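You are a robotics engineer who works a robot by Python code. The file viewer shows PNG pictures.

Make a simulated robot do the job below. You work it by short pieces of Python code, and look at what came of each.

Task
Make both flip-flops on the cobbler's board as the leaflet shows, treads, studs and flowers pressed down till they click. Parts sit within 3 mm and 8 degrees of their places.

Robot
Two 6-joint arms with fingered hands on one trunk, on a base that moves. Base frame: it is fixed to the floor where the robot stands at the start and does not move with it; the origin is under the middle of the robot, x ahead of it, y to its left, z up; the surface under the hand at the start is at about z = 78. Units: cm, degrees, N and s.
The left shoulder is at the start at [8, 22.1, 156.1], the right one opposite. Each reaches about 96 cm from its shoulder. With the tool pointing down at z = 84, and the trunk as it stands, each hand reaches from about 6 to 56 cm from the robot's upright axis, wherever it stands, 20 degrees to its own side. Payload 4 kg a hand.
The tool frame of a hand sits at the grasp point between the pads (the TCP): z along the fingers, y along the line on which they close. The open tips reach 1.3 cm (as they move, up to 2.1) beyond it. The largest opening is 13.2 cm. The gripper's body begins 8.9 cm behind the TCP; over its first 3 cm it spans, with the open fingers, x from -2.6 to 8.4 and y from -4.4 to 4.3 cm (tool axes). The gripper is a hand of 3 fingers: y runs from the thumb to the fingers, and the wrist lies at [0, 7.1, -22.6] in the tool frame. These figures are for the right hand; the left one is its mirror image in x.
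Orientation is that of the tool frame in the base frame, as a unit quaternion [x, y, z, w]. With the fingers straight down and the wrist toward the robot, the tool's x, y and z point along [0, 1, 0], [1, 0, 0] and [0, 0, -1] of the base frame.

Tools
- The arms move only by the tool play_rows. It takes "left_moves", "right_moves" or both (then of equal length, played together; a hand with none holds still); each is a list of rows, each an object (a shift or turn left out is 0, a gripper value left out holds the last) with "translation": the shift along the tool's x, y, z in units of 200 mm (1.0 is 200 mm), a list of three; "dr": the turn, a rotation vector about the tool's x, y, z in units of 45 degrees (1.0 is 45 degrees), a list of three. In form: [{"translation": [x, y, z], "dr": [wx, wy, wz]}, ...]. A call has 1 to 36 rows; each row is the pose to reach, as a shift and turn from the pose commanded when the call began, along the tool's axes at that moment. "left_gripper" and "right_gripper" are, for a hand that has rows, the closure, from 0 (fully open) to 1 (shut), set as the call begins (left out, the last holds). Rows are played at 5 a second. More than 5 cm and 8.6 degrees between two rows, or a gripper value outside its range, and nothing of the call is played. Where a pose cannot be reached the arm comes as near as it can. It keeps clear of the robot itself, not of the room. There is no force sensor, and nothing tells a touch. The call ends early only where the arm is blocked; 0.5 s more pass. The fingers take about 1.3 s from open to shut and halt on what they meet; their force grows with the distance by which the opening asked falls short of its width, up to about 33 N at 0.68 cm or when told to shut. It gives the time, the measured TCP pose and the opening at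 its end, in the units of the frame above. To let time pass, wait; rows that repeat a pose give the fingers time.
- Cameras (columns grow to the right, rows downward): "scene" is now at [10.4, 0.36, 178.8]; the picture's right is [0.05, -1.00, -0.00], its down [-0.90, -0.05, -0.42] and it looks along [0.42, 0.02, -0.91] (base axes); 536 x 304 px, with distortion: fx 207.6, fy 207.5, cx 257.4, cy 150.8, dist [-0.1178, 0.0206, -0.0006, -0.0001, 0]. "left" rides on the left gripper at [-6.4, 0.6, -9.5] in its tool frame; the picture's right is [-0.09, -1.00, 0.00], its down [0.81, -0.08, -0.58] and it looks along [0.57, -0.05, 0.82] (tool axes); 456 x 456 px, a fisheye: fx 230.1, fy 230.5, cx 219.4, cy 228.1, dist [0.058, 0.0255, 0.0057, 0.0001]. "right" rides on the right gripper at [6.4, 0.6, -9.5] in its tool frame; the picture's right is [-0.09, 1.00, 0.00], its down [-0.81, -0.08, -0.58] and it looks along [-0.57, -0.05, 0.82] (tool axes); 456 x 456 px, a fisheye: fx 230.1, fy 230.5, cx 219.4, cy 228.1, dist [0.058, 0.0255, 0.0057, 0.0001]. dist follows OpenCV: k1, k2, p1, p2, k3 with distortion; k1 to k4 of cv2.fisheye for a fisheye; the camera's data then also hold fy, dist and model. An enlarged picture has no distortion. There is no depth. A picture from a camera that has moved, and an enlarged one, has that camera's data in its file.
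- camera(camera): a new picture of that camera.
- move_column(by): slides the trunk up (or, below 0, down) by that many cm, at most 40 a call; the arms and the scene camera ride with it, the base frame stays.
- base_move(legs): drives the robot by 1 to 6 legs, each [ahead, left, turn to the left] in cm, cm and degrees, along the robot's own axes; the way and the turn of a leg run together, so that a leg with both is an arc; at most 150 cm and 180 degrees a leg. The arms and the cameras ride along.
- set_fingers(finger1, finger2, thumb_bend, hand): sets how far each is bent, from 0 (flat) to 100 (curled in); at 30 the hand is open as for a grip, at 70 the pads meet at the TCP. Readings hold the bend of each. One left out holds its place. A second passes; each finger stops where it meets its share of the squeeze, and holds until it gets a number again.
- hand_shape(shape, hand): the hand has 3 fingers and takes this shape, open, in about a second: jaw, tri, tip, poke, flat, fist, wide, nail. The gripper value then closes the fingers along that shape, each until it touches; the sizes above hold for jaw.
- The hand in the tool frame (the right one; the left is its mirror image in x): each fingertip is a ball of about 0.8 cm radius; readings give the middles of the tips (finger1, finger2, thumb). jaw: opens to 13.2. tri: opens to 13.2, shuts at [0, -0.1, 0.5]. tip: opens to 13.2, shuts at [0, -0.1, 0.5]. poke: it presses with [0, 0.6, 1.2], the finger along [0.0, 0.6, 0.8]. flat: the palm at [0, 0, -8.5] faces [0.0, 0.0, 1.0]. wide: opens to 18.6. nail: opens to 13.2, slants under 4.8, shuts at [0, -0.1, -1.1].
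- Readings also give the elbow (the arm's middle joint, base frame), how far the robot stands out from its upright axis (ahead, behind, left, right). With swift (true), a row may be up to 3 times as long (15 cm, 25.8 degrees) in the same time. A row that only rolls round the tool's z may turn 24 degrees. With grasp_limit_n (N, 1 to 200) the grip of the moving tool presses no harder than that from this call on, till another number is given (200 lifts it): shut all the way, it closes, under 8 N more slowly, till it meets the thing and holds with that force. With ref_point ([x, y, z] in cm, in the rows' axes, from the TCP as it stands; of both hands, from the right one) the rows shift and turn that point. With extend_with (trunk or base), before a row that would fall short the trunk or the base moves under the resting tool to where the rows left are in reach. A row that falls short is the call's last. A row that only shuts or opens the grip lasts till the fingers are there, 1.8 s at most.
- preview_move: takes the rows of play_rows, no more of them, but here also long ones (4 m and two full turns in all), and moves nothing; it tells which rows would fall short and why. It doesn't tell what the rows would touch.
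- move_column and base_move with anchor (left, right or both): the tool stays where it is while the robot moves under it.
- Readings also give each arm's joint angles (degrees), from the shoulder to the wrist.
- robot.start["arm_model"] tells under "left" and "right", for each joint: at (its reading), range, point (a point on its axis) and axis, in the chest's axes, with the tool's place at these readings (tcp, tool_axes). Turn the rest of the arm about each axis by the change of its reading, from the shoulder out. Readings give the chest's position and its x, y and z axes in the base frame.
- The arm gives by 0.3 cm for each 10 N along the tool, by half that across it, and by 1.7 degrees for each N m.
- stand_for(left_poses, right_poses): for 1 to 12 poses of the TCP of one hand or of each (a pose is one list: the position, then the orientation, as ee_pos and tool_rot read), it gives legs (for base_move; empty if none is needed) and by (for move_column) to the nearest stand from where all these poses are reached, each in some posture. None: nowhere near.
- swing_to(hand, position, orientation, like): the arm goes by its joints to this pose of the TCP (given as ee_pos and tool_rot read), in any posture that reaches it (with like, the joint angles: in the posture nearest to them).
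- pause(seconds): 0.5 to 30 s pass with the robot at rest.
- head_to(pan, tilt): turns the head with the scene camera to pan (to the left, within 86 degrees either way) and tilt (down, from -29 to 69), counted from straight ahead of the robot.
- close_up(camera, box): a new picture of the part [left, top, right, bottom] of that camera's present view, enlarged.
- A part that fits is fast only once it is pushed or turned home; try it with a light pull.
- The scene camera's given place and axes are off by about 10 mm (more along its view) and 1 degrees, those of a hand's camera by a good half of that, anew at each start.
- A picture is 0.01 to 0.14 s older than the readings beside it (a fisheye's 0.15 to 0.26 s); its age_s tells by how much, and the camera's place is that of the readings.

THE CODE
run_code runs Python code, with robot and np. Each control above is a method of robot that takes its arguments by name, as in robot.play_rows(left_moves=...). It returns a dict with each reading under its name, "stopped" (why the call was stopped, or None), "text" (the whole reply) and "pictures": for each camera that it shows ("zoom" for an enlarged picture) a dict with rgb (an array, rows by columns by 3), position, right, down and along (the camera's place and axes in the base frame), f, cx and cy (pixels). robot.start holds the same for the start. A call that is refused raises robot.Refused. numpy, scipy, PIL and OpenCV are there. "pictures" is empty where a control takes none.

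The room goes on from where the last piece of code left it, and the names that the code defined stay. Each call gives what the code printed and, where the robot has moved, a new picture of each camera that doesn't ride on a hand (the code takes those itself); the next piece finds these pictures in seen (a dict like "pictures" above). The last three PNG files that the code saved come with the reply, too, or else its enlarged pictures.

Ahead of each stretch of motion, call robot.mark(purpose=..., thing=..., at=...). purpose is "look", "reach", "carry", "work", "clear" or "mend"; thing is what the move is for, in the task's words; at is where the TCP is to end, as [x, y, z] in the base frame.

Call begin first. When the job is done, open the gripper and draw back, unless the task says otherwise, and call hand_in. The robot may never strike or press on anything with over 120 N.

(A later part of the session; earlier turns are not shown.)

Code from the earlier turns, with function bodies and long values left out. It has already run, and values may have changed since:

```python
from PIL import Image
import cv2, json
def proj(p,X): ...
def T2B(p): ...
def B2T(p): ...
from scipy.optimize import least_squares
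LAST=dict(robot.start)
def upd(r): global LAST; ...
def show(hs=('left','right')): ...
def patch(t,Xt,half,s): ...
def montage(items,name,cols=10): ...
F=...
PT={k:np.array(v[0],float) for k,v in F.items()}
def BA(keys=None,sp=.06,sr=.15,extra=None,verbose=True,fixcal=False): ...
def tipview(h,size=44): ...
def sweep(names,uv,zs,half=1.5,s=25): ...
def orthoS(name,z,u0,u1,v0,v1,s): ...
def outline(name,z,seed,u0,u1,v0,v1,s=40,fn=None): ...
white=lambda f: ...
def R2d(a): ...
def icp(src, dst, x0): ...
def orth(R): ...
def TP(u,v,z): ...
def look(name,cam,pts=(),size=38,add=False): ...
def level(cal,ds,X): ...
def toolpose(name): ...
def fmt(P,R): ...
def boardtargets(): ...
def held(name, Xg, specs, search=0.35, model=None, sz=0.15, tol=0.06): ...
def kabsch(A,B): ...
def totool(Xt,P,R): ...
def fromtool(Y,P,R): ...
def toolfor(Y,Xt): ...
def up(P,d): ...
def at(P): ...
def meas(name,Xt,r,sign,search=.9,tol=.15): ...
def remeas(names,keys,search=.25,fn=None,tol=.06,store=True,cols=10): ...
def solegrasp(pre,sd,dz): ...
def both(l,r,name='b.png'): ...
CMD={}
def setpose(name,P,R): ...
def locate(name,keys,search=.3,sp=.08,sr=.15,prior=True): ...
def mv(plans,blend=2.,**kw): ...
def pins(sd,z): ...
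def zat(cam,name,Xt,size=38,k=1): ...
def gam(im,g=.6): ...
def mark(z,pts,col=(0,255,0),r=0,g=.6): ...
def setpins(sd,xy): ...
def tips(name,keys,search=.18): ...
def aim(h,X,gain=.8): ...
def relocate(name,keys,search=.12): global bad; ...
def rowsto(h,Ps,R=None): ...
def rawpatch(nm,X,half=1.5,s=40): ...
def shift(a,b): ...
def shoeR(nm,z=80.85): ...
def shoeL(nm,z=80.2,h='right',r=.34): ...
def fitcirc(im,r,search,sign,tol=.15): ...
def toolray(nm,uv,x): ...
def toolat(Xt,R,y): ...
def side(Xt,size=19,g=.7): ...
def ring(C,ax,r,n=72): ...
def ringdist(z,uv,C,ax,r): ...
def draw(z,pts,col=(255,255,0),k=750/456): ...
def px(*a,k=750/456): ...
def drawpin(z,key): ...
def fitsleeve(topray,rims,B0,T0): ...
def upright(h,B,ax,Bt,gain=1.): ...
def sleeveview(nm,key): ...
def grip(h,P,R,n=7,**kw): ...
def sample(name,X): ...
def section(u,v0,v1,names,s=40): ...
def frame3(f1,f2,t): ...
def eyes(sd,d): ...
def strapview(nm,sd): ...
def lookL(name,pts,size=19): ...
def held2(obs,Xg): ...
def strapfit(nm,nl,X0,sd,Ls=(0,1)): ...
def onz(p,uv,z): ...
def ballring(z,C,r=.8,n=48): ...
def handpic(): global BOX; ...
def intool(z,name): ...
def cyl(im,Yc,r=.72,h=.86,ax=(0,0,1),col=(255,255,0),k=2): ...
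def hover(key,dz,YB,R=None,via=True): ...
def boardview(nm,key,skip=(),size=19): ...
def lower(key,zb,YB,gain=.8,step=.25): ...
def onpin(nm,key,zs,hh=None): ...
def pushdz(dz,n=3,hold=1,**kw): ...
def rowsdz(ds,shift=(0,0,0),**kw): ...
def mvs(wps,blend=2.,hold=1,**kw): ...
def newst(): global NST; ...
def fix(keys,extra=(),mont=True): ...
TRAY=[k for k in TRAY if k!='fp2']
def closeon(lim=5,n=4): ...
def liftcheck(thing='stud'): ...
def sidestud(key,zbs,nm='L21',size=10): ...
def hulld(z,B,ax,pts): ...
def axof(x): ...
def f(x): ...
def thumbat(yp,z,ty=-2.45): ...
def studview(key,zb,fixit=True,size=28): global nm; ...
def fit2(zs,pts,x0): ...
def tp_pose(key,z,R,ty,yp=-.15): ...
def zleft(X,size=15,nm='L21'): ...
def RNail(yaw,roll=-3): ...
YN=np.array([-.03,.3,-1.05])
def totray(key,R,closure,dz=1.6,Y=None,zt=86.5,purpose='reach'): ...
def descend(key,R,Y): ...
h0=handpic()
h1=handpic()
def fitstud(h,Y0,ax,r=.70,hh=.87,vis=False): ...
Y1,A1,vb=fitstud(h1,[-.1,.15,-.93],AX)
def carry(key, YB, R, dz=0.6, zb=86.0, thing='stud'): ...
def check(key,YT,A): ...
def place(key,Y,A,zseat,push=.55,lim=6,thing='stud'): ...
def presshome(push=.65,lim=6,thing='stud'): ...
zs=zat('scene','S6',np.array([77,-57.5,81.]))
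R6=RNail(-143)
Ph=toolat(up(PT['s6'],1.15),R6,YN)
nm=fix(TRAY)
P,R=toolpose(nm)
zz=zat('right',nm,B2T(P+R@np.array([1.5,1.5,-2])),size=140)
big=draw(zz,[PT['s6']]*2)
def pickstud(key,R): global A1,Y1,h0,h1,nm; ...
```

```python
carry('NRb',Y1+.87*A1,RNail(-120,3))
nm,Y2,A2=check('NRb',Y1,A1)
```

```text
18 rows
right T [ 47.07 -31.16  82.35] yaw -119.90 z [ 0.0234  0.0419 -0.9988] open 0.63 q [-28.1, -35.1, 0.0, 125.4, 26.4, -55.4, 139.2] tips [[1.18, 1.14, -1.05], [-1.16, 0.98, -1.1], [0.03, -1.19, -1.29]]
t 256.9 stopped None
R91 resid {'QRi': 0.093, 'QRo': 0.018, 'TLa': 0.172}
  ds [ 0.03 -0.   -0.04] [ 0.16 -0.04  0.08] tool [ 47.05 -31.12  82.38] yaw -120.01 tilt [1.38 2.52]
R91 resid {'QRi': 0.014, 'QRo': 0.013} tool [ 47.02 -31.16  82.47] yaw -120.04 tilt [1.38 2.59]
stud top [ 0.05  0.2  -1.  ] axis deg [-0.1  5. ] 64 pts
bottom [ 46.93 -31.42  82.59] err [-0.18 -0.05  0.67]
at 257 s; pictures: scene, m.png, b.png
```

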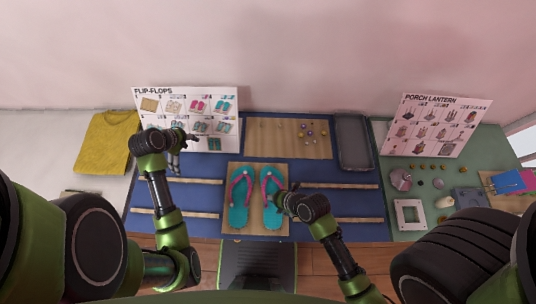

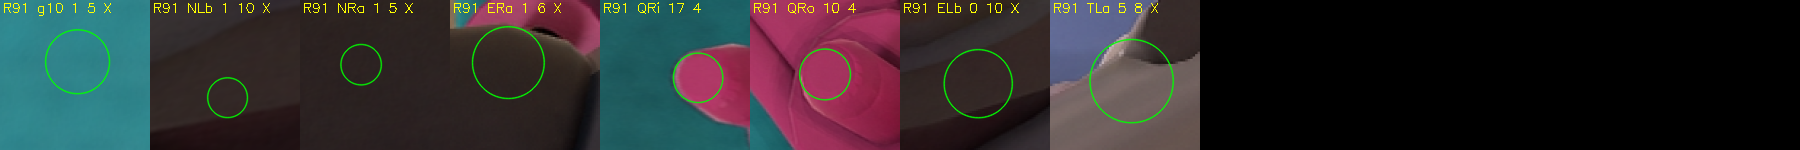

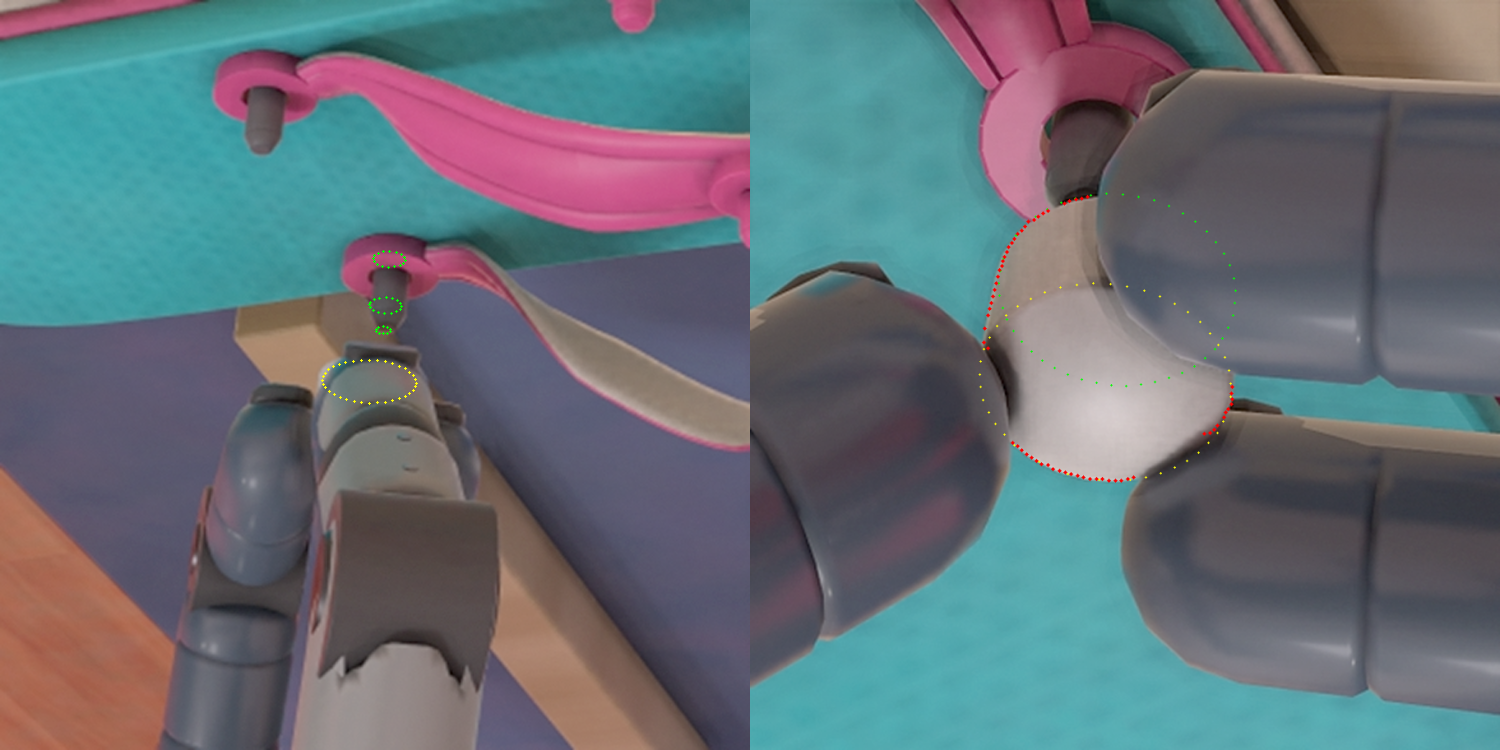

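```python
def pinfit(nm,key,offs=((0,0),),size=22):
    z=zat('right',nm,up(PT[key],-.4),size=size); out=[]
    for o in offs:
        z.pop('big',None); T=PT[key]+[*o,0]
        draw(z,ring(T,[0,0,1],.11,12),(0,255,0)); draw(z,ring(up(T,-.3),[0,0,1],.25,24),(0,255,0)); draw(z,ring(up(T,-1.0),[0,0,1],.25,24),(0,255,255))
        im=cv2.resize(z['big'],(600,600),interpolation=cv2.INTER_AREA); cv2.putText(im,str(o),(5,25),0,.7,(255,255,0),2); out.append(im)
    return np.hstack(out),z
im,z=pinfit(nm,'NRb',[(0,0),(.05,.1),(.07,.18)]); Image.fromarray(im).save('a.png')
look(nm,'right',['ERb'],add=True); m=meas(nm,PT['ERb'],.345,1,search=.3,tol=.05); print((m['X']-PT['NRb']).round(2),(m['X']-PT['ERb']).round(2),m['ok'])
```

```text
[ 0.04  0.03 -0.71] [ 0.04 -0.01  0.  ] True
at 257 s; pictures: a.png
```

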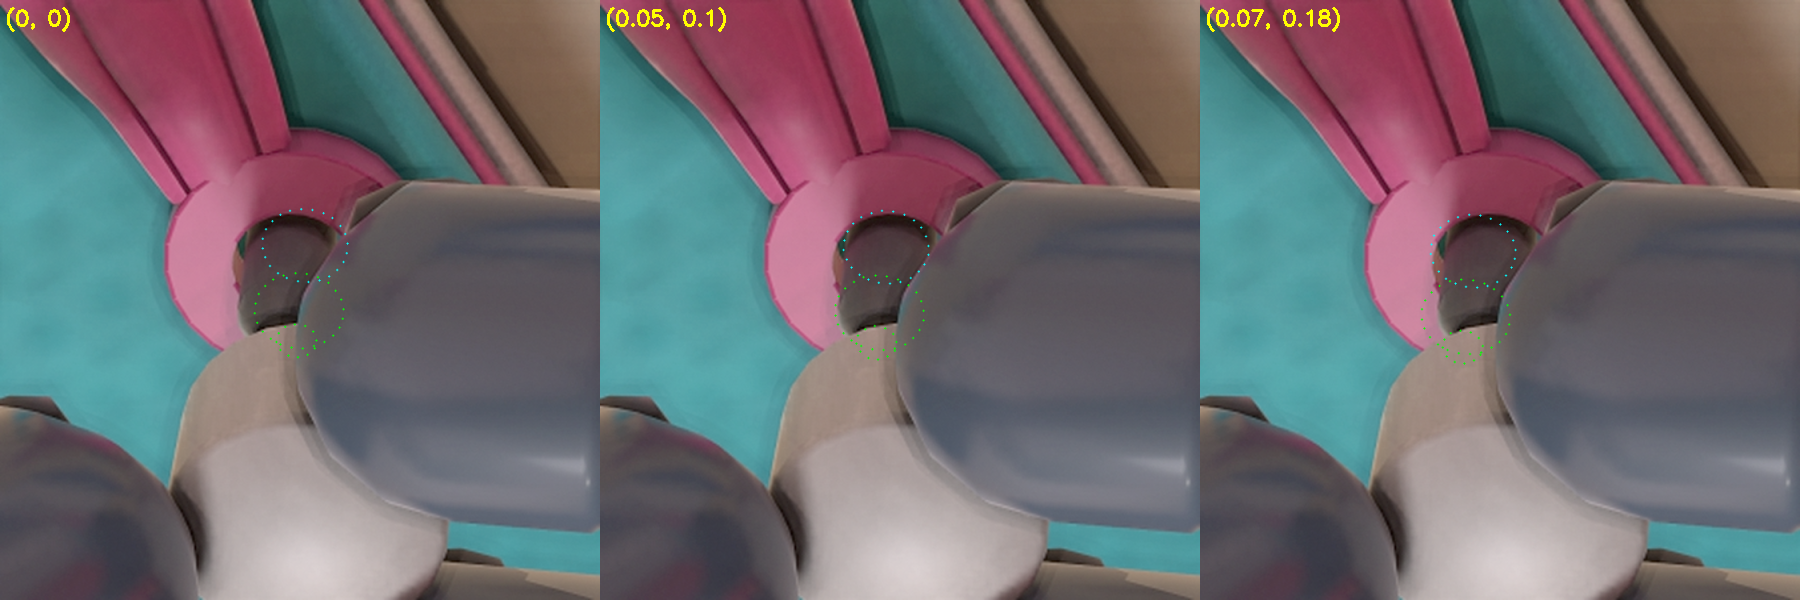

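```python
def lower2(key,off,zb,YB,gain=.95):
    P0,R0=CMD['right']; B=fromtool(YB,P0,R0); e=PT[key]+[*off,0]-B; d=T2B(np.array([gain*e[0],gain*e[1],0])); dz=zb-B[2]; gap=B[2]-PT[key][2]
    zs=[-gap*.2,-gap*.55,-gap*.9]+list(np.linspace(-gap*.9,dz,4)[1:]); Ps=[P0+d*min(1,(i+1)/1.5)+[0,0,z] for i,z in enumerate(zs)]
    robot.mark(purpose='carry',thing='stud' if key[0]=='N' else 'flower',at=at(Ps[-1]))
    upd(robot.play_rows(right_moves=rowsto('right',Ps+[Ps[-1]]))); CMD['right']=(Ps[-1],R0); show(['right'])
lower2('NRb',(.08,.06),81.45,Y2+.87*A2)
h2=handpic(); Y3,A3,v=fitstud(h2,Y2,A2)
zl=zleft(up(PT['NRb'],.2),size=14); drawpin(zl,'NRb')
Image.fromarray(np.hstack([zl['big'],cv2.resize(v,(750,750),interpolation=cv2.INTER_AREA)])).save('b.png')
```

```text
right T [ 47.43 -30.99  81.33] yaw -119.90 z [ 0.0234  0.0419 -0.9988] open 0.61 q [-28.0, -34.3, 0.0, 123.3, 26.9, -54.3, 138.3] tips [[1.21, 1.0, -1.05], [-1.19, 0.87, -1.14], [-0.07, -1.14, -1.29]]
t 258.5 stopped None
stud top [-0.02  0.2  -1.  ] axis deg [-0.1  7. ] 33 pts
at 259 s; pictures: scene, b.png
```

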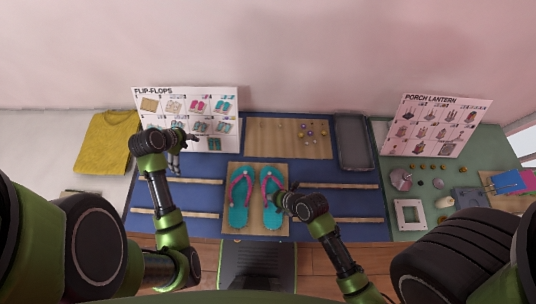

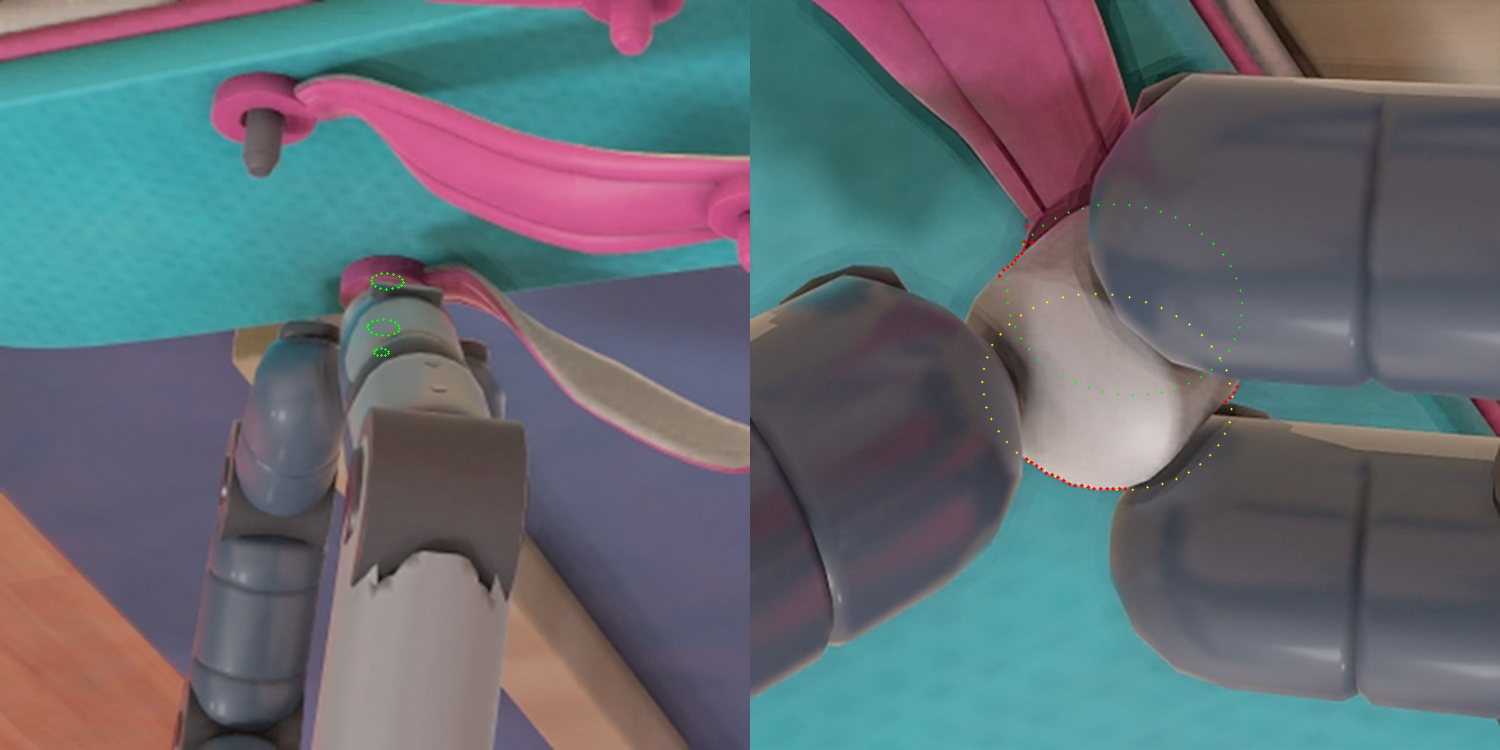

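```python
nm=fix(['QRi','QRo','NRa','ERa','TLa','NLb','ELb','g11','g12','g6'] if all(k in F for k in('g11','g12','g6')) else ['QRi','QRo'])
zr_=zat('right',nm,up(PT['NRb'],0),size=32); zl_=zleft(PT['NRb'],size=10)
for z in(zr_,zl_):
    T=PT['NRb']+[.08,.06,0]; draw(z,ring(T,[0,0,1],.11,12),(0,255,0)); draw(z,ring(up(T,-.3),[0,0,1],.25,24),(0,255,0)); draw(z,ring(PT['ERb']+[.04,0,0],[0,0,1],.745,36),(0,255,255))
Image.fromarray(np.hstack([zl_['big'],zr_['big']])).save('b.png')
```

```text
R92 resid {'QRi': 0.009, 'QRo': 0.006}
  ds [ 0.11 -0.15 -0.02] [ 0.18 -0.06 -0.19] tool [ 47.4  -31.02  81.39] yaw -120.12 tilt [1.37 2.58]
R92 resid {'QRi': 0.01, 'QRo': 0.006, 'TLa': 0.007} tool [ 47.4  -31.    81.38] yaw -120.22 tilt [1.4  2.59]
at 259 s; pictures: m.png, b.png
```

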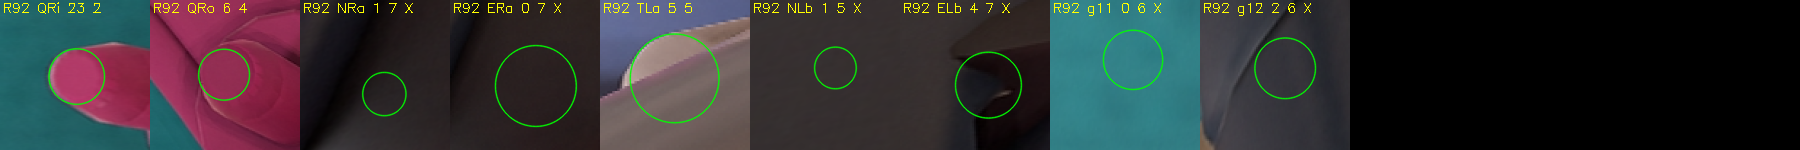

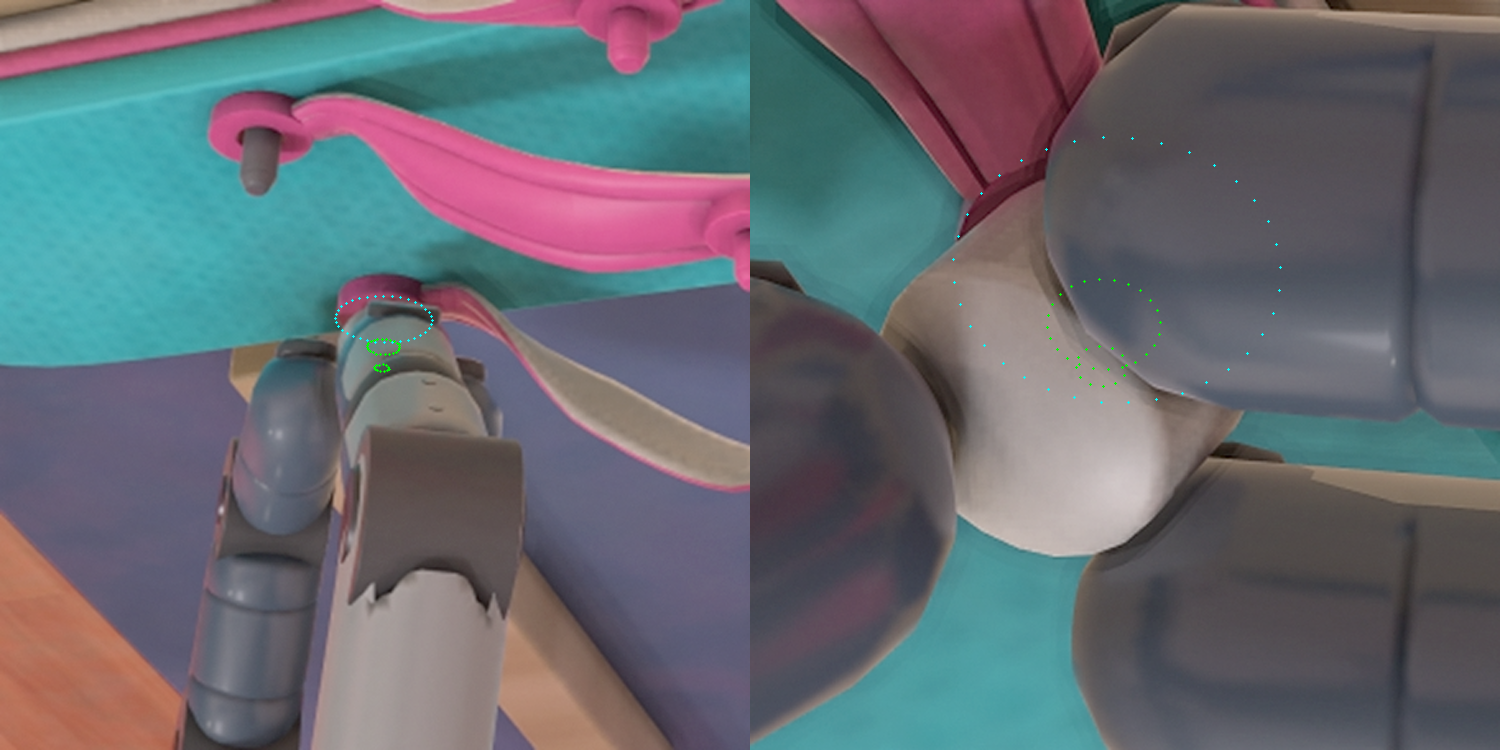

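```python
sil=px([135,335],[150,300],[180,268],[210,243],[250,210],[290,186],[205,515],[250,543],[310,556],[350,550],[490,412],[470,445])
rim=px([200,266],[260,276],[408,440],[415,490],[400,522])
def ringd(z,C,ax,pts):
    q=proj(z,T2B(ring(C,ax,.7,360))); s=z['f']/np.linalg.norm(T2B(C)-z['position']); return np.linalg.norm(pts[:,None]-q[None],axis=2).min(1)/s
for zt in(82.25,82.35,82.45):
    def f(x): a=axof(x[3:]); T=x[:3]+.87*a; return np.r_[hulld(zr_,x[:3],a,sil),.4*ringd(zr_,T,a,rim),(T[2]-zt)*2]
    r=least_squares(f,[47.2,-31.3,81.6,.2,.4],diff_step=1e-5,x_scale=.1); Bs=r.x[:3]; axs=axof(r.x[3:]); T=PT['NRb']+[.08,.06,0]; d=T-Bs
    print('B',(Bs-[*T[:2],0]).round(2),'top',(Bs+.87*axs-[*T[:2],0]).round(2),'tilt %.0f'%np.degrees(np.arccos(axs[2])),'low edge %.2f'%(Bs[2]-.7*np.hypot(*axs[:2])),'tip depth %.2f radial %.2f'%(d@axs,np.linalg.norm(d-(d@axs)*axs)),'res %.3f'%np.abs(r.fun).max())
    if zt==82.35: draw(zr_,ring(Bs,axs,.7,48),(0,0,255)); draw(zr_,ring(Bs+.87*axs,axs,.7,48))
Image.fromarray(zr_['big']).save('a.png')
```

```text
B [-1.000e-01  2.000e-02  8.148e+01] top [ 0.19  0.29 82.25] tilt 27 low edge 81.16 tip depth 0.42 radial 0.17 res 0.023
B [-4.000e-02 -4.000e-02  8.157e+01] top [ 0.24  0.24 82.35] tilt 27 low edge 81.26 tip depth 0.33 radial 0.11 res 0.018
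B [ 3.000e-02 -9.000e-02  8.167e+01] top [ 0.3   0.18 82.45] tilt 26 low edge 81.36 tip depth 0.25 radial 0.11 res 0.022
at 259 s; pictures: a.png
```

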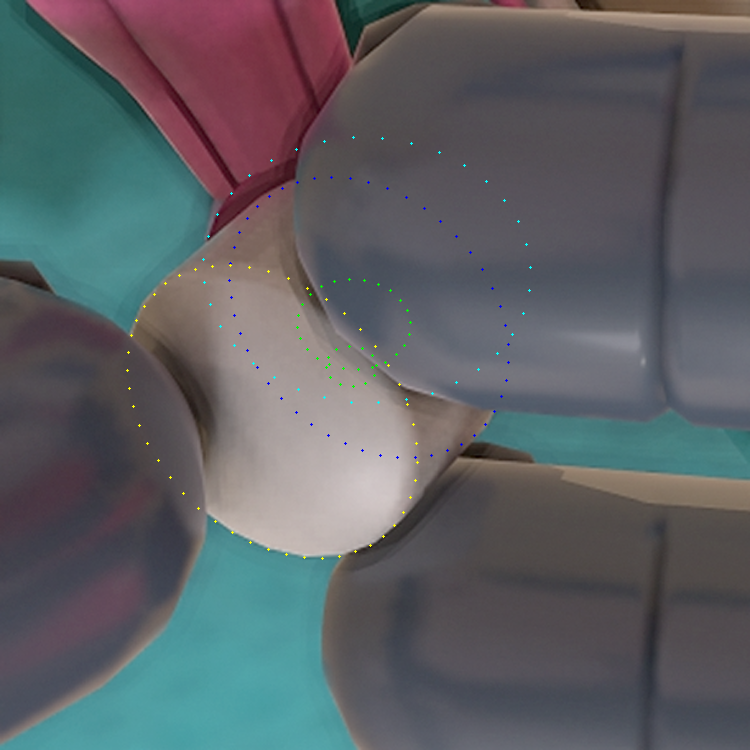

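```python
PT['NRb']=PT['NRb']+[.06,.04,0]
P0,R0=CMD['right']; Pg=toolat([*PT['NRb'][:2],82.15],R0,[0,.2,-1.1]); print(B2T(Pg-P0).round(2))
robot.mark(purpose='mend',thing='stud',at=at(Pg))
Ps=[P0,P0,P0+(Pg-P0)*.5,Pg,Pg,Pg]
upd(robot.play_rows(right_moves=rowsto('right',Ps),right_gripper=.82,grasp_limit_n=200)); CMD['right']=(Pg,R0); show(['right'])
nm=fix(['QRi','QRo','NRa','ERa'],mont=False)
def studview(key,zb,size=32):
    zr_=zat('right',nm,PT[key],size=size); zl_=zleft(PT[key],size=12)
    for z in(zr_,zl_): B=np.array([*PT[key][:2],zb]); draw(z,ring(B,[0,0,1],.7,36),(0,255,0)); draw(z,ring(up(B,.87),[0,0,1],.7,36))
    Image.fromarray(np.hstack([zl_['big'],zr_['big']])).save('b.png'); return zl_,zr_
zl_,zr_=studview('NRb',81.25)
```

```text
[-0.11 -0.11 -0.32]
right T [ 47.18 -31.16  81.01] yaw -119.90 z [ 0.0216  0.0428 -0.9988] open 2.4 q [-27.6, -34.5, 0.0, 122.7, 27.4, -53.8, 137.5] tips [[1.2, 2.05, -1.14], [-1.19, 1.92, -1.16], [0.06, -2.13, -1.16]]
t 260.7 stopped None
R93 resid {'QRo': 0.002}
  ds [ 0.08 -0.04  0.06] [ 0.15 -0.04 -0.13] tool [ 47.31 -31.14  81.01] yaw -120.17 tilt [1.37 2.5 ]
R93 resid {'QRo': 0.0} tool [ 47.31 -31.14  81.01] yaw -120.17 tilt [1.37 2.5 ]
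at 261 s; pictures: scene, b.png
```

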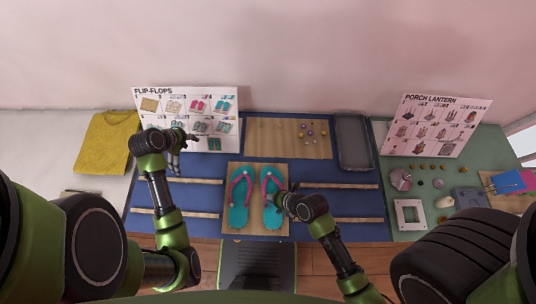

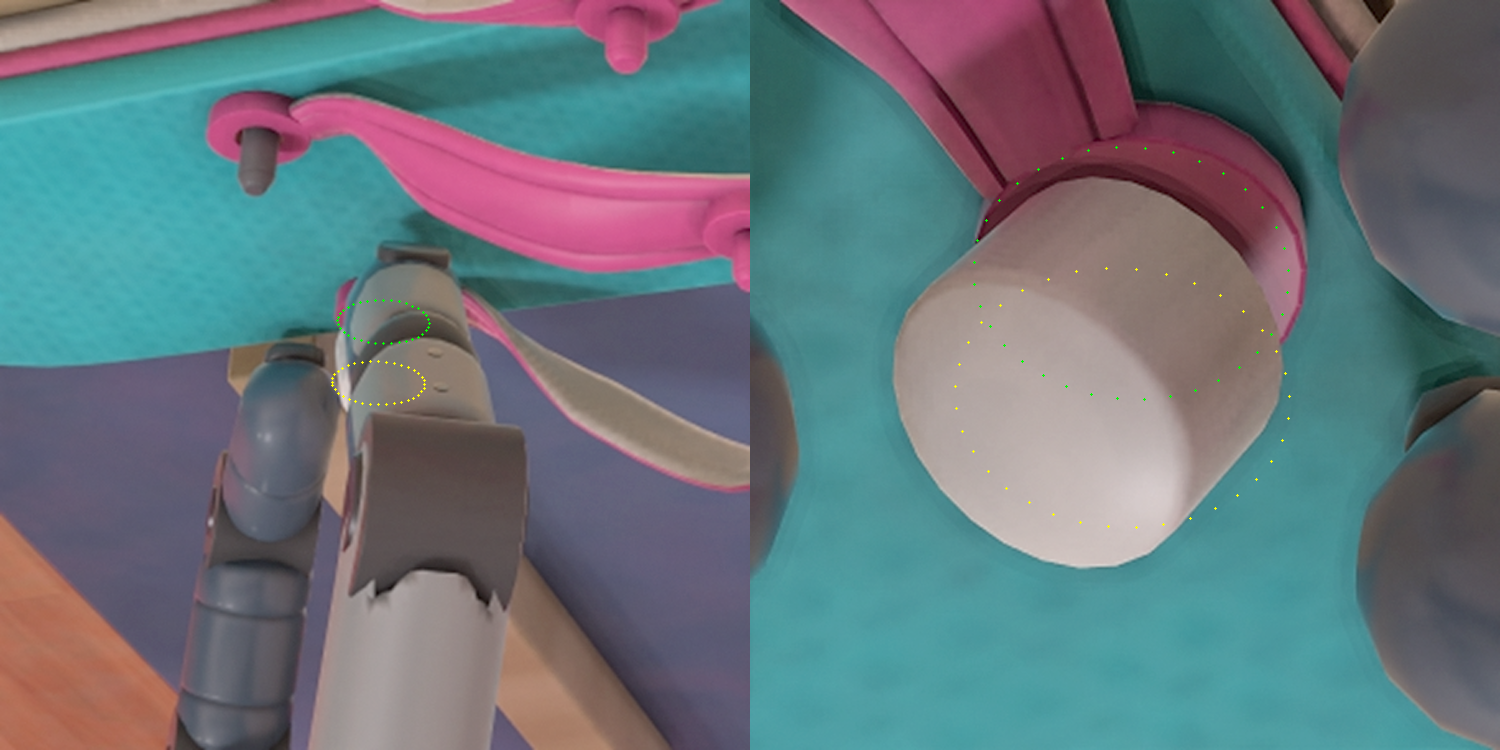

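```python
P0,R0=CMD['right']; ey=R0[:,1].copy(); ey[2]=0
Ps=[P0+ey*.15+[0,0,-.08]]*3+[P0+ey*.15+[0,0,-.02],P0+ey*.08,P0+ey*.03,P0+ey*.03]
robot.mark(purpose='mend',thing='stud',at=at(Ps[-1]))
upd(robot.play_rows(right_moves=rowsto('right',Ps),right_gripper=1.,grasp_limit_n=3)); CMD['right']=(Ps[-1],R0); show(['right'])
nm=fix(['QRi','QRo','NRa','ERa'],mont=False)
zl_,zr_=studview('NRb',81.25)
```

```text
right T [ 47.16 -31.19  80.87] yaw -119.90 z [ 0.0234  0.0419 -0.9988] open 0.53 q [-27.9, -34.5, 0.0, 122.6, 27.2, -53.6, 137.8] tips [[1.17, 0.83, -1.11], [-1.12, 0.86, -1.05], [-0.03, -1.35, -1.24]]
t 263.1 stopped None
R94 resid {'QRo': 0.014, 'NRa': 0.338}
  ds [ 0.15 -0.09  0.1 ] [ 0.1  -0.04 -0.12] tool [ 47.23 -31.18  80.9 ] yaw -120.12 tilt [1.32 2.42]
R94 resid {'QRo': 0.0} tool [ 47.23 -31.18  80.9 ] yaw -120.12 tilt [1.32 2.42]
at 263 s; pictures: scene, b.png
```

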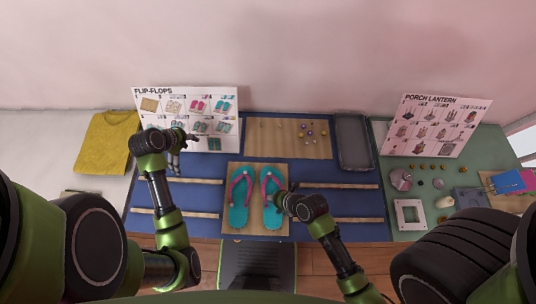

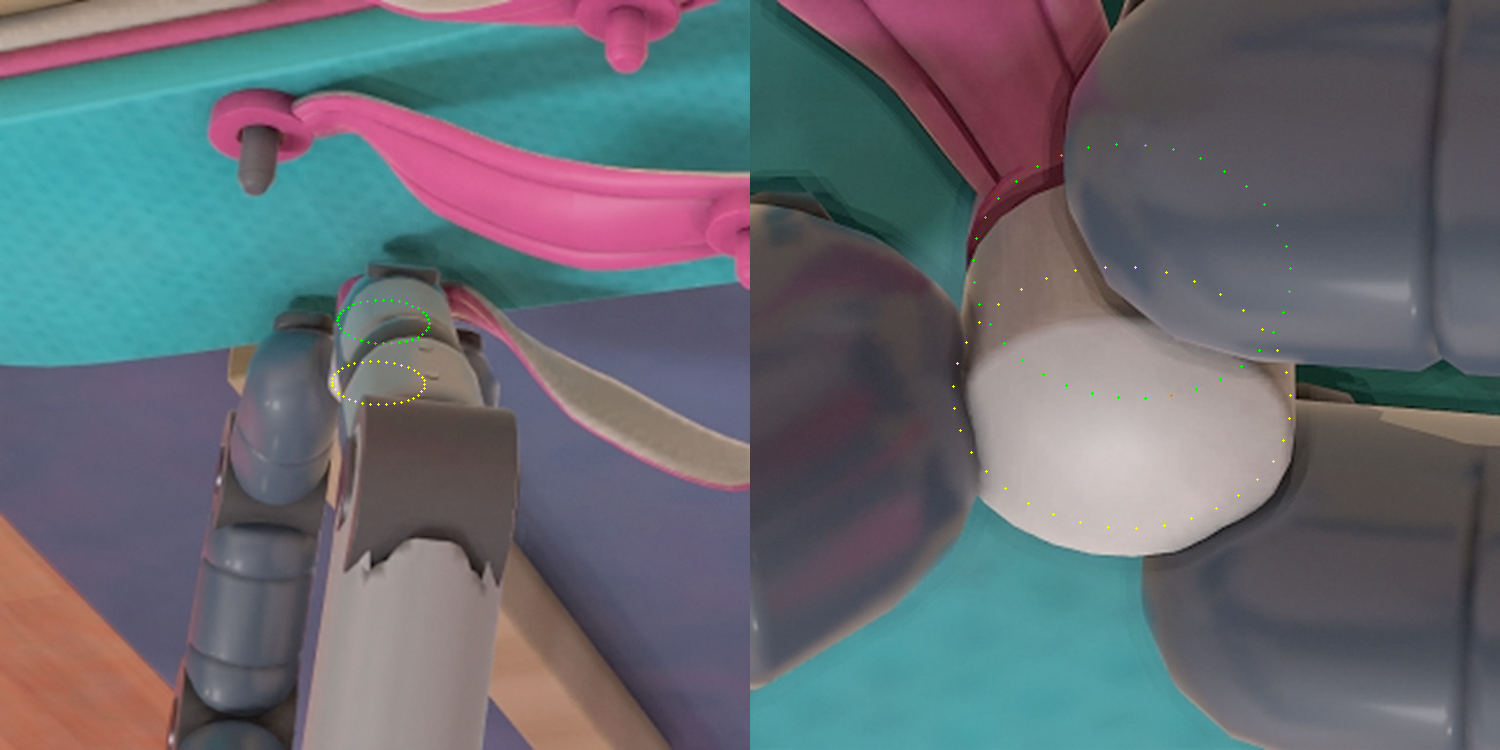

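```python
presshome(push=.65,lim=7); Pc=CMD['right']
CMD['right']=(up(Pc[0],.25),Pc[1]); nm=fix(['QRi','QRo'],mont=False)
zl_,zr_=studview('NRb',81.25); print('force',(CMD['right'][0]-Pc[0])[2]/.03); CMD['right']=Pc
```

```text
right T [ 47.42 -31.07  80.58] yaw -120.01 z [ 0.0226  0.0446 -0.9987] open 0.55 q [-27.8, -34.3, 0.0, 122.0, 27.5, -53.1, 137.4] tips [[1.17, 0.68, -1.29], [-1.17, 0.77, -1.23], [0.0, -1.22, -1.26]]
t 264.2 stopped None
R95 resid {'QRo': 0.003}
  ds [-0.03 -0.02 -0.03] [-0.08  0.07 -0.06] tool [ 47.27 -31.08  80.6 ] yaw -120.07 tilt [1.38 2.49]
R95 resid {'QRo': 0.0} tool [ 47.27 -31.08  80.6 ] yaw -120.07 tilt [1.38 2.49]
force 11.45583747848633
at 264 s; pictures: scene, b.png
```

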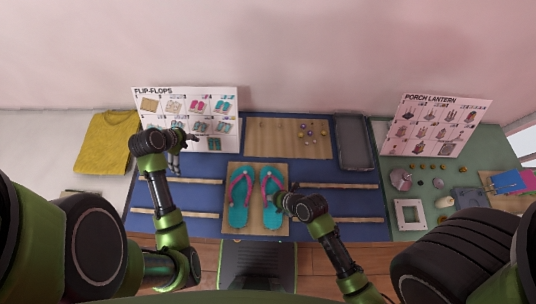

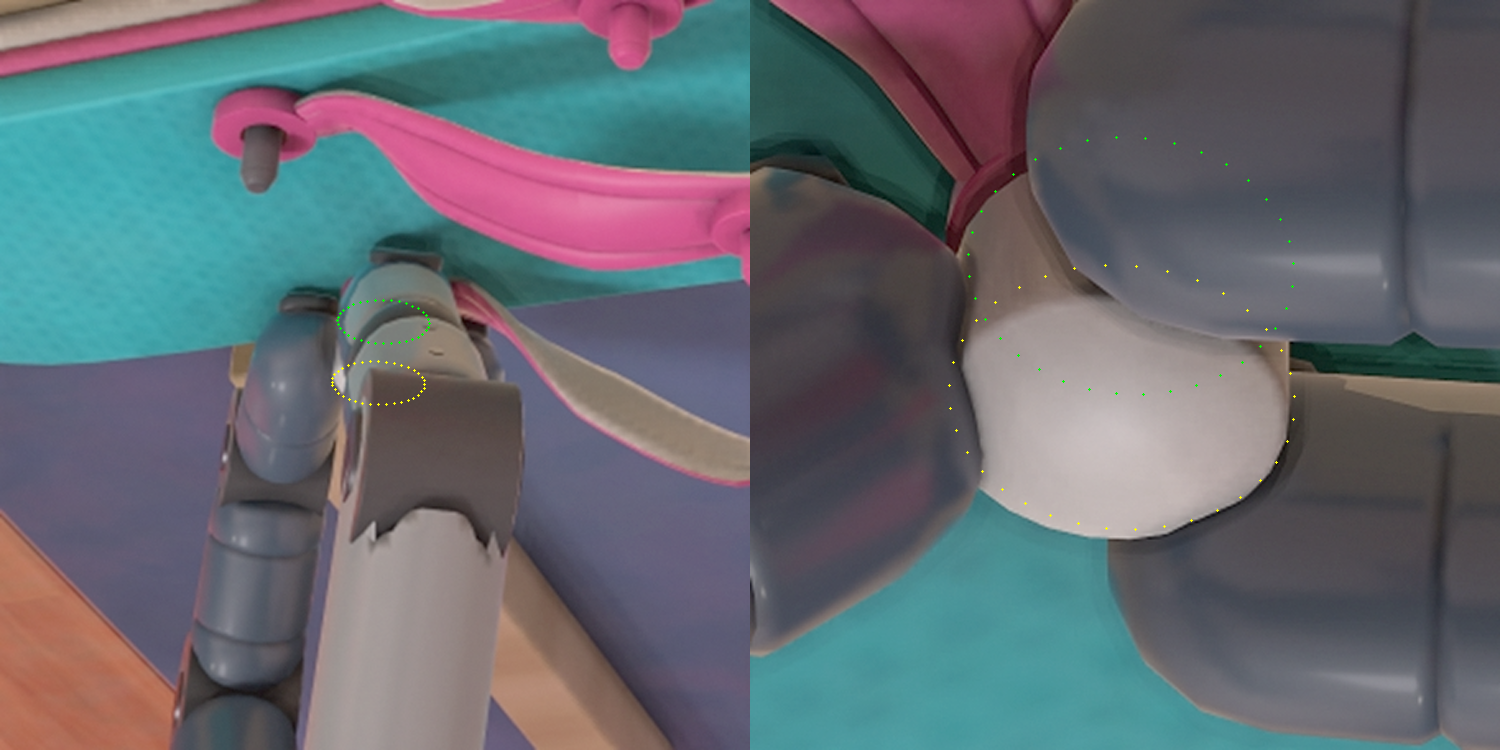

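```python
robot.mark(purpose='work',thing='stud',at=at(up(CMD['right'][0],1.)))
rowsdz([.3,.6,.85,1.,1.,1.],right_gripper=1.,grasp_limit_n=4); Pc=CMD['right']
nm=fix(['QRi','QRo'],mont=False)
zl_,zr_=studview('NRb',81.25); print('force',(CMD['right'][0]-Pc[0])[2]/.03); CMD['right']=Pc
```

```text
right T [ 47.25 -31.02  81.32] yaw -119.90 z [ 0.0207  0.0411 -0.9989] open 0.43 q [-27.9, -34.6, 0.0, 123.4, 27.0, -54.1, 138.1] tips [[1.28, 0.79, -1.03], [-1.2, 0.8, -1.08], [-0.01, -1.3, -1.17]]
t 265.6 stopped None
R96 resid {'QRi': 0.008, 'QRo': 0.009}
  ds [-0.02 -0.19 -0.03] [ 0.06  0.05 -0.08] tool [ 47.21 -31.19  81.33] yaw -120.10 tilt [1.3  2.48]
R96 resid {'QRi': 0.002, 'QRo': 0.002} tool [ 47.21 -31.2   81.34] yaw -120.10 tilt [1.31 2.49]
force 2.8927714519786227
at 266 s; pictures: scene, b.png
```

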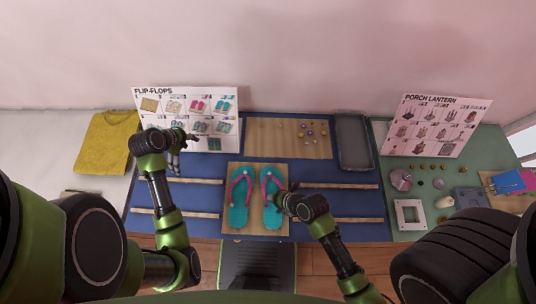

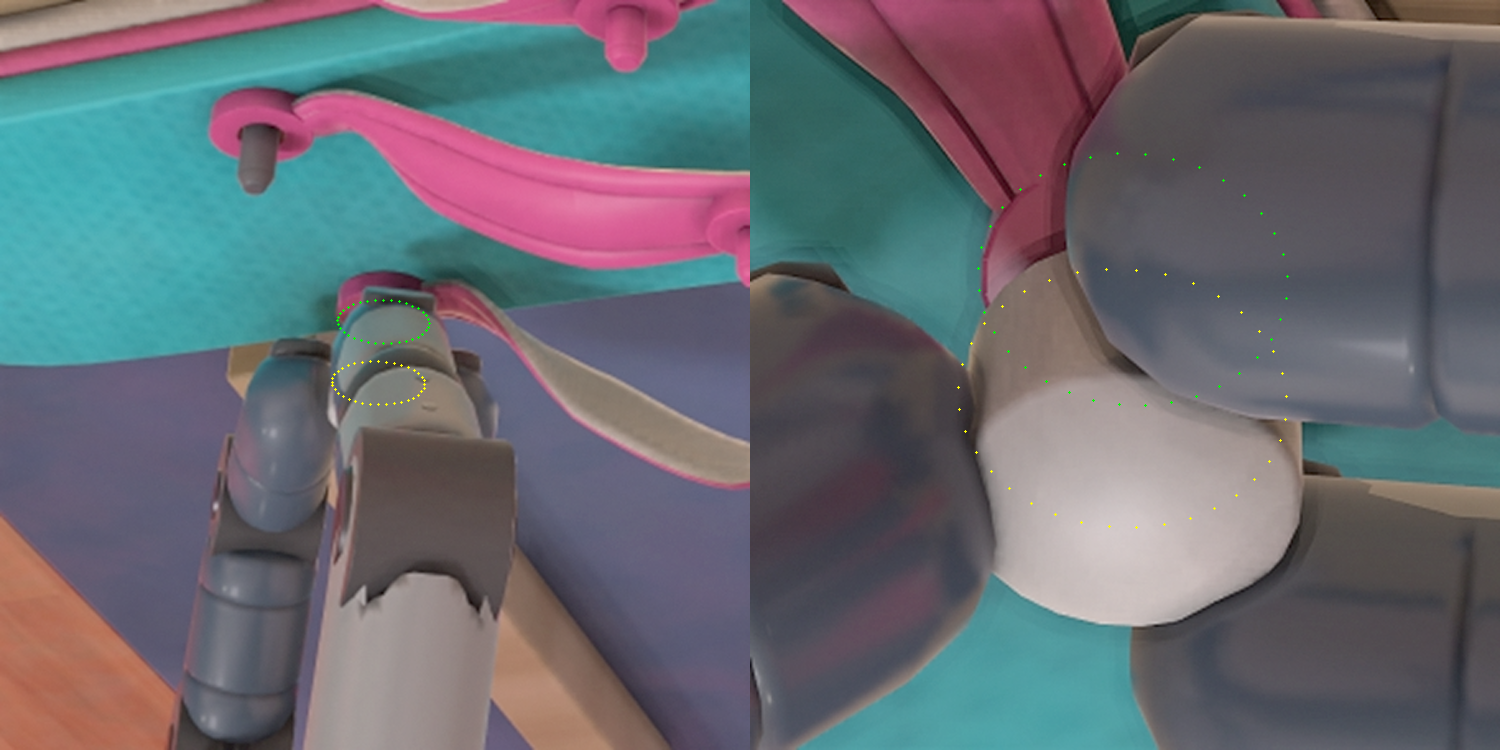

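```python
robot.mark(purpose='mend',thing='stud',at=at(CMD['right'][0]))
rowsdz([-.18,-.36,-.48])
rowsdz([0,.25,.5,.5],right_gripper=.87,grasp_limit_n=200)
nm=fix(['QRi','QRo'],mont=False)
zl_,zr_=studview('NRb',81.25)
```

```text
right T [ 47.24 -31.17  80.89] yaw -119.90 z [ 0.0216  0.0428 -0.9988] open 0.44 q [-27.8, -34.5, 0.0, 122.6, 27.3, -53.6, 137.6] tips [[1.28, 0.79, -1.03], [-1.2, 0.8, -1.08], [-0.01, -1.3, -1.17]]
t 266.6 stopped None
right T [ 47.39 -31.14  81.21] yaw -119.90 z [ 0.0207  0.0411 -0.9989] open 1.79 q [-27.7, -34.5, 0.0, 123.2, 27.1, -54.2, 137.9] tips [[1.17, 1.64, -1.06], [-1.22, 1.72, -1.03], [0.06, -1.8, -1.2]]
t 268.4 stopped None
R97 resid {'QRo': 0.005}
  ds [-0.18 -0.19 -0.09] [-0.01  0.   -0.07] tool [ 47.22 -31.26  81.17] yaw -120.06 tilt [1.25 2.34]
R97 resid {'QRo': 0.0} tool [ 47.22 -31.27  81.17] yaw -120.06 tilt [1.25 2.34]
at 268 s; pictures: scene, b.png
```

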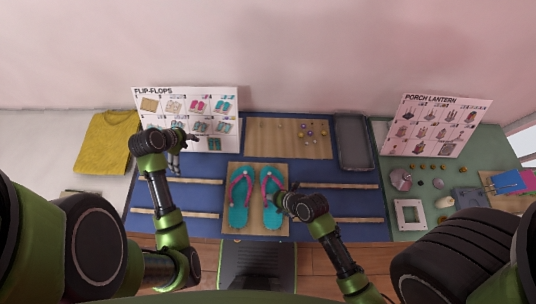

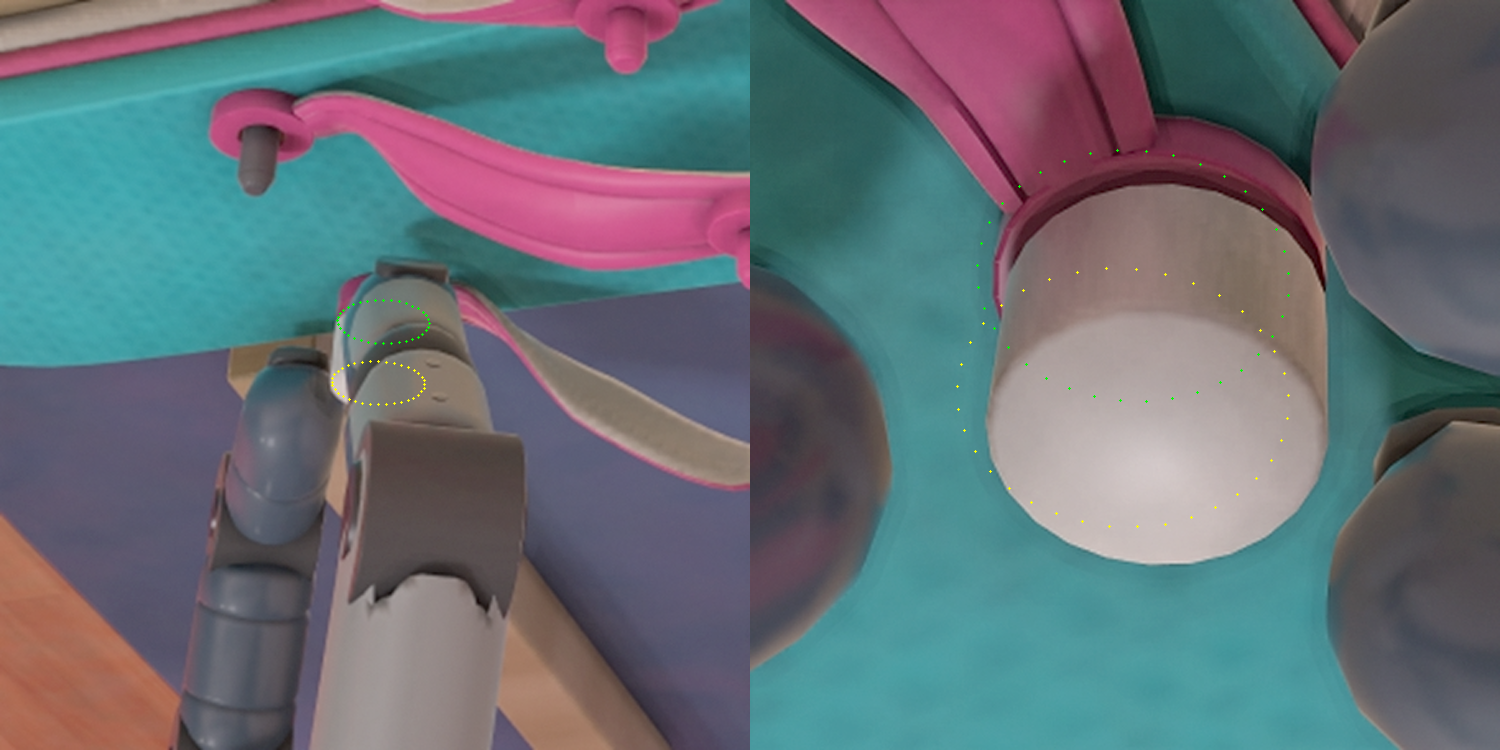

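```python
P0,R0=CMD['right']; CMD['right']=(P0+T2B(np.array([.06,.1,.04])),R0)
robot.mark(purpose='work',thing='stud',at=at(up(P0,-.3)))
rowsdz([.15,.15,.15,.15,-.1,-.4,-.65,-.8,-.8],right_gripper=1.,grasp_limit_n=7); Pc=CMD['right']
CMD['right']=(up(Pc[0],.35),Pc[1]); nm=fix(['QRi','QRo'],mont=False)
zl_,zr_=studview('NRb',81.25); print('force',(CMD['right'][0]-Pc[0])[2]/.03); CMD['right']=Pc
```

```text
right T [ 47.35 -31.03  80.95] yaw -120.01 z [ 0.0253  0.0455 -0.9986] open 0.45 q [-27.9, -34.4, 0.0, 122.6, 27.3, -53.5, 137.7] tips [[1.18, 1.03, -1.11], [-1.28, 0.93, -1.12], [0.05, -0.92, -1.43]]
t 270.4 stopped None
R98 resid {'QRo': 0.005}
  ds [ 0.08  0.03 -0.13] [-0.19  0.12  0.01] tool [ 47.34 -31.01  80.97] yaw -120.07 tilt [1.4  2.49]
R98 resid {'QRo': 0.0} tool [ 47.34 -31.    80.97] yaw -120.06 tilt [1.4  2.49]
force 18.485801129534234
at 270 s; pictures: scene, b.png
```

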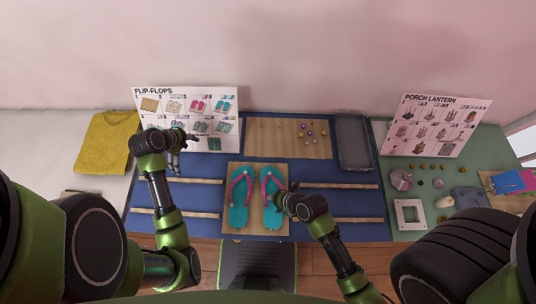

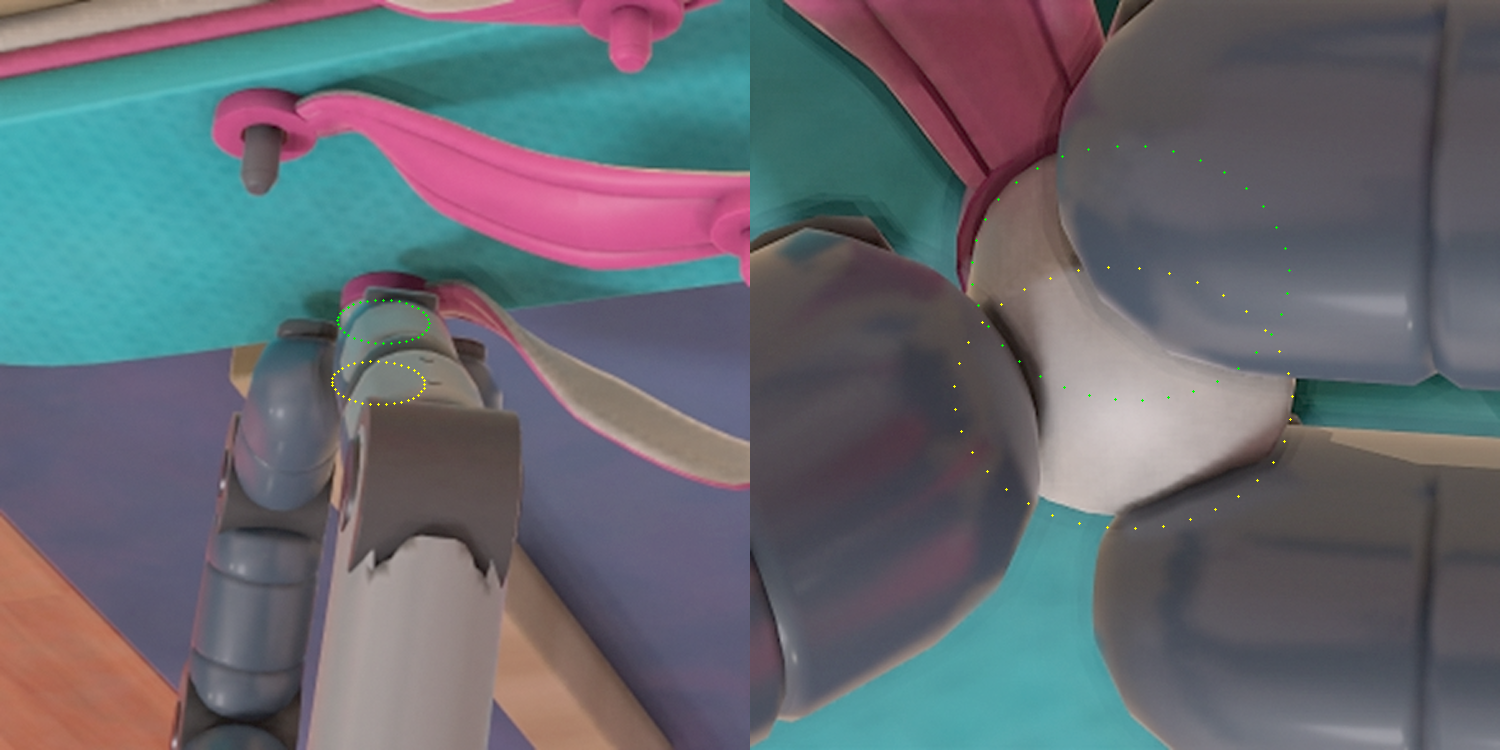

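```python
robot.mark(purpose='work',thing='stud',at=at(up(CMD['right'][0],1.05)))
rowsdz([.35,.6,.85,1.05,1.05,1.05],right_gripper=1.,grasp_limit_n=3); Pc=CMD['right']
nm=fix(['QRi','QRo'],mont=False)
zl_,zr_=studview('NRb',81.25); print('force',(CMD['right'][0]-Pc[0])[2]/.03)
```

```text
right T [ 47.32 -30.97  81.49] yaw -119.90 z [ 0.0234  0.0419 -0.9988] open 0.25 q [-28.0, -34.5, 0.0, 123.6, 26.8, -54.4, 138.5] tips [[1.15, 1.02, -1.07], [-1.19, 0.72, -1.18], [0.01, -0.92, -1.28]]
t 271.7 stopped None
R99 resid {'QRi': 0.005, 'QRo': 0.006}
  ds [ 0.07 -0.06 -0.11] [-0.06 -0.01 -0.14] tool [ 47.26 -31.15  81.46] yaw -120.08 tilt [1.25 2.35]
R99 resid {'QRi': 0.003, 'QRo': 0.004} tool [ 47.26 -31.14  81.46] yaw -120.11 tilt [1.25 2.36]
force -0.09497887524550683
at 272 s; pictures: scene, b.png
```

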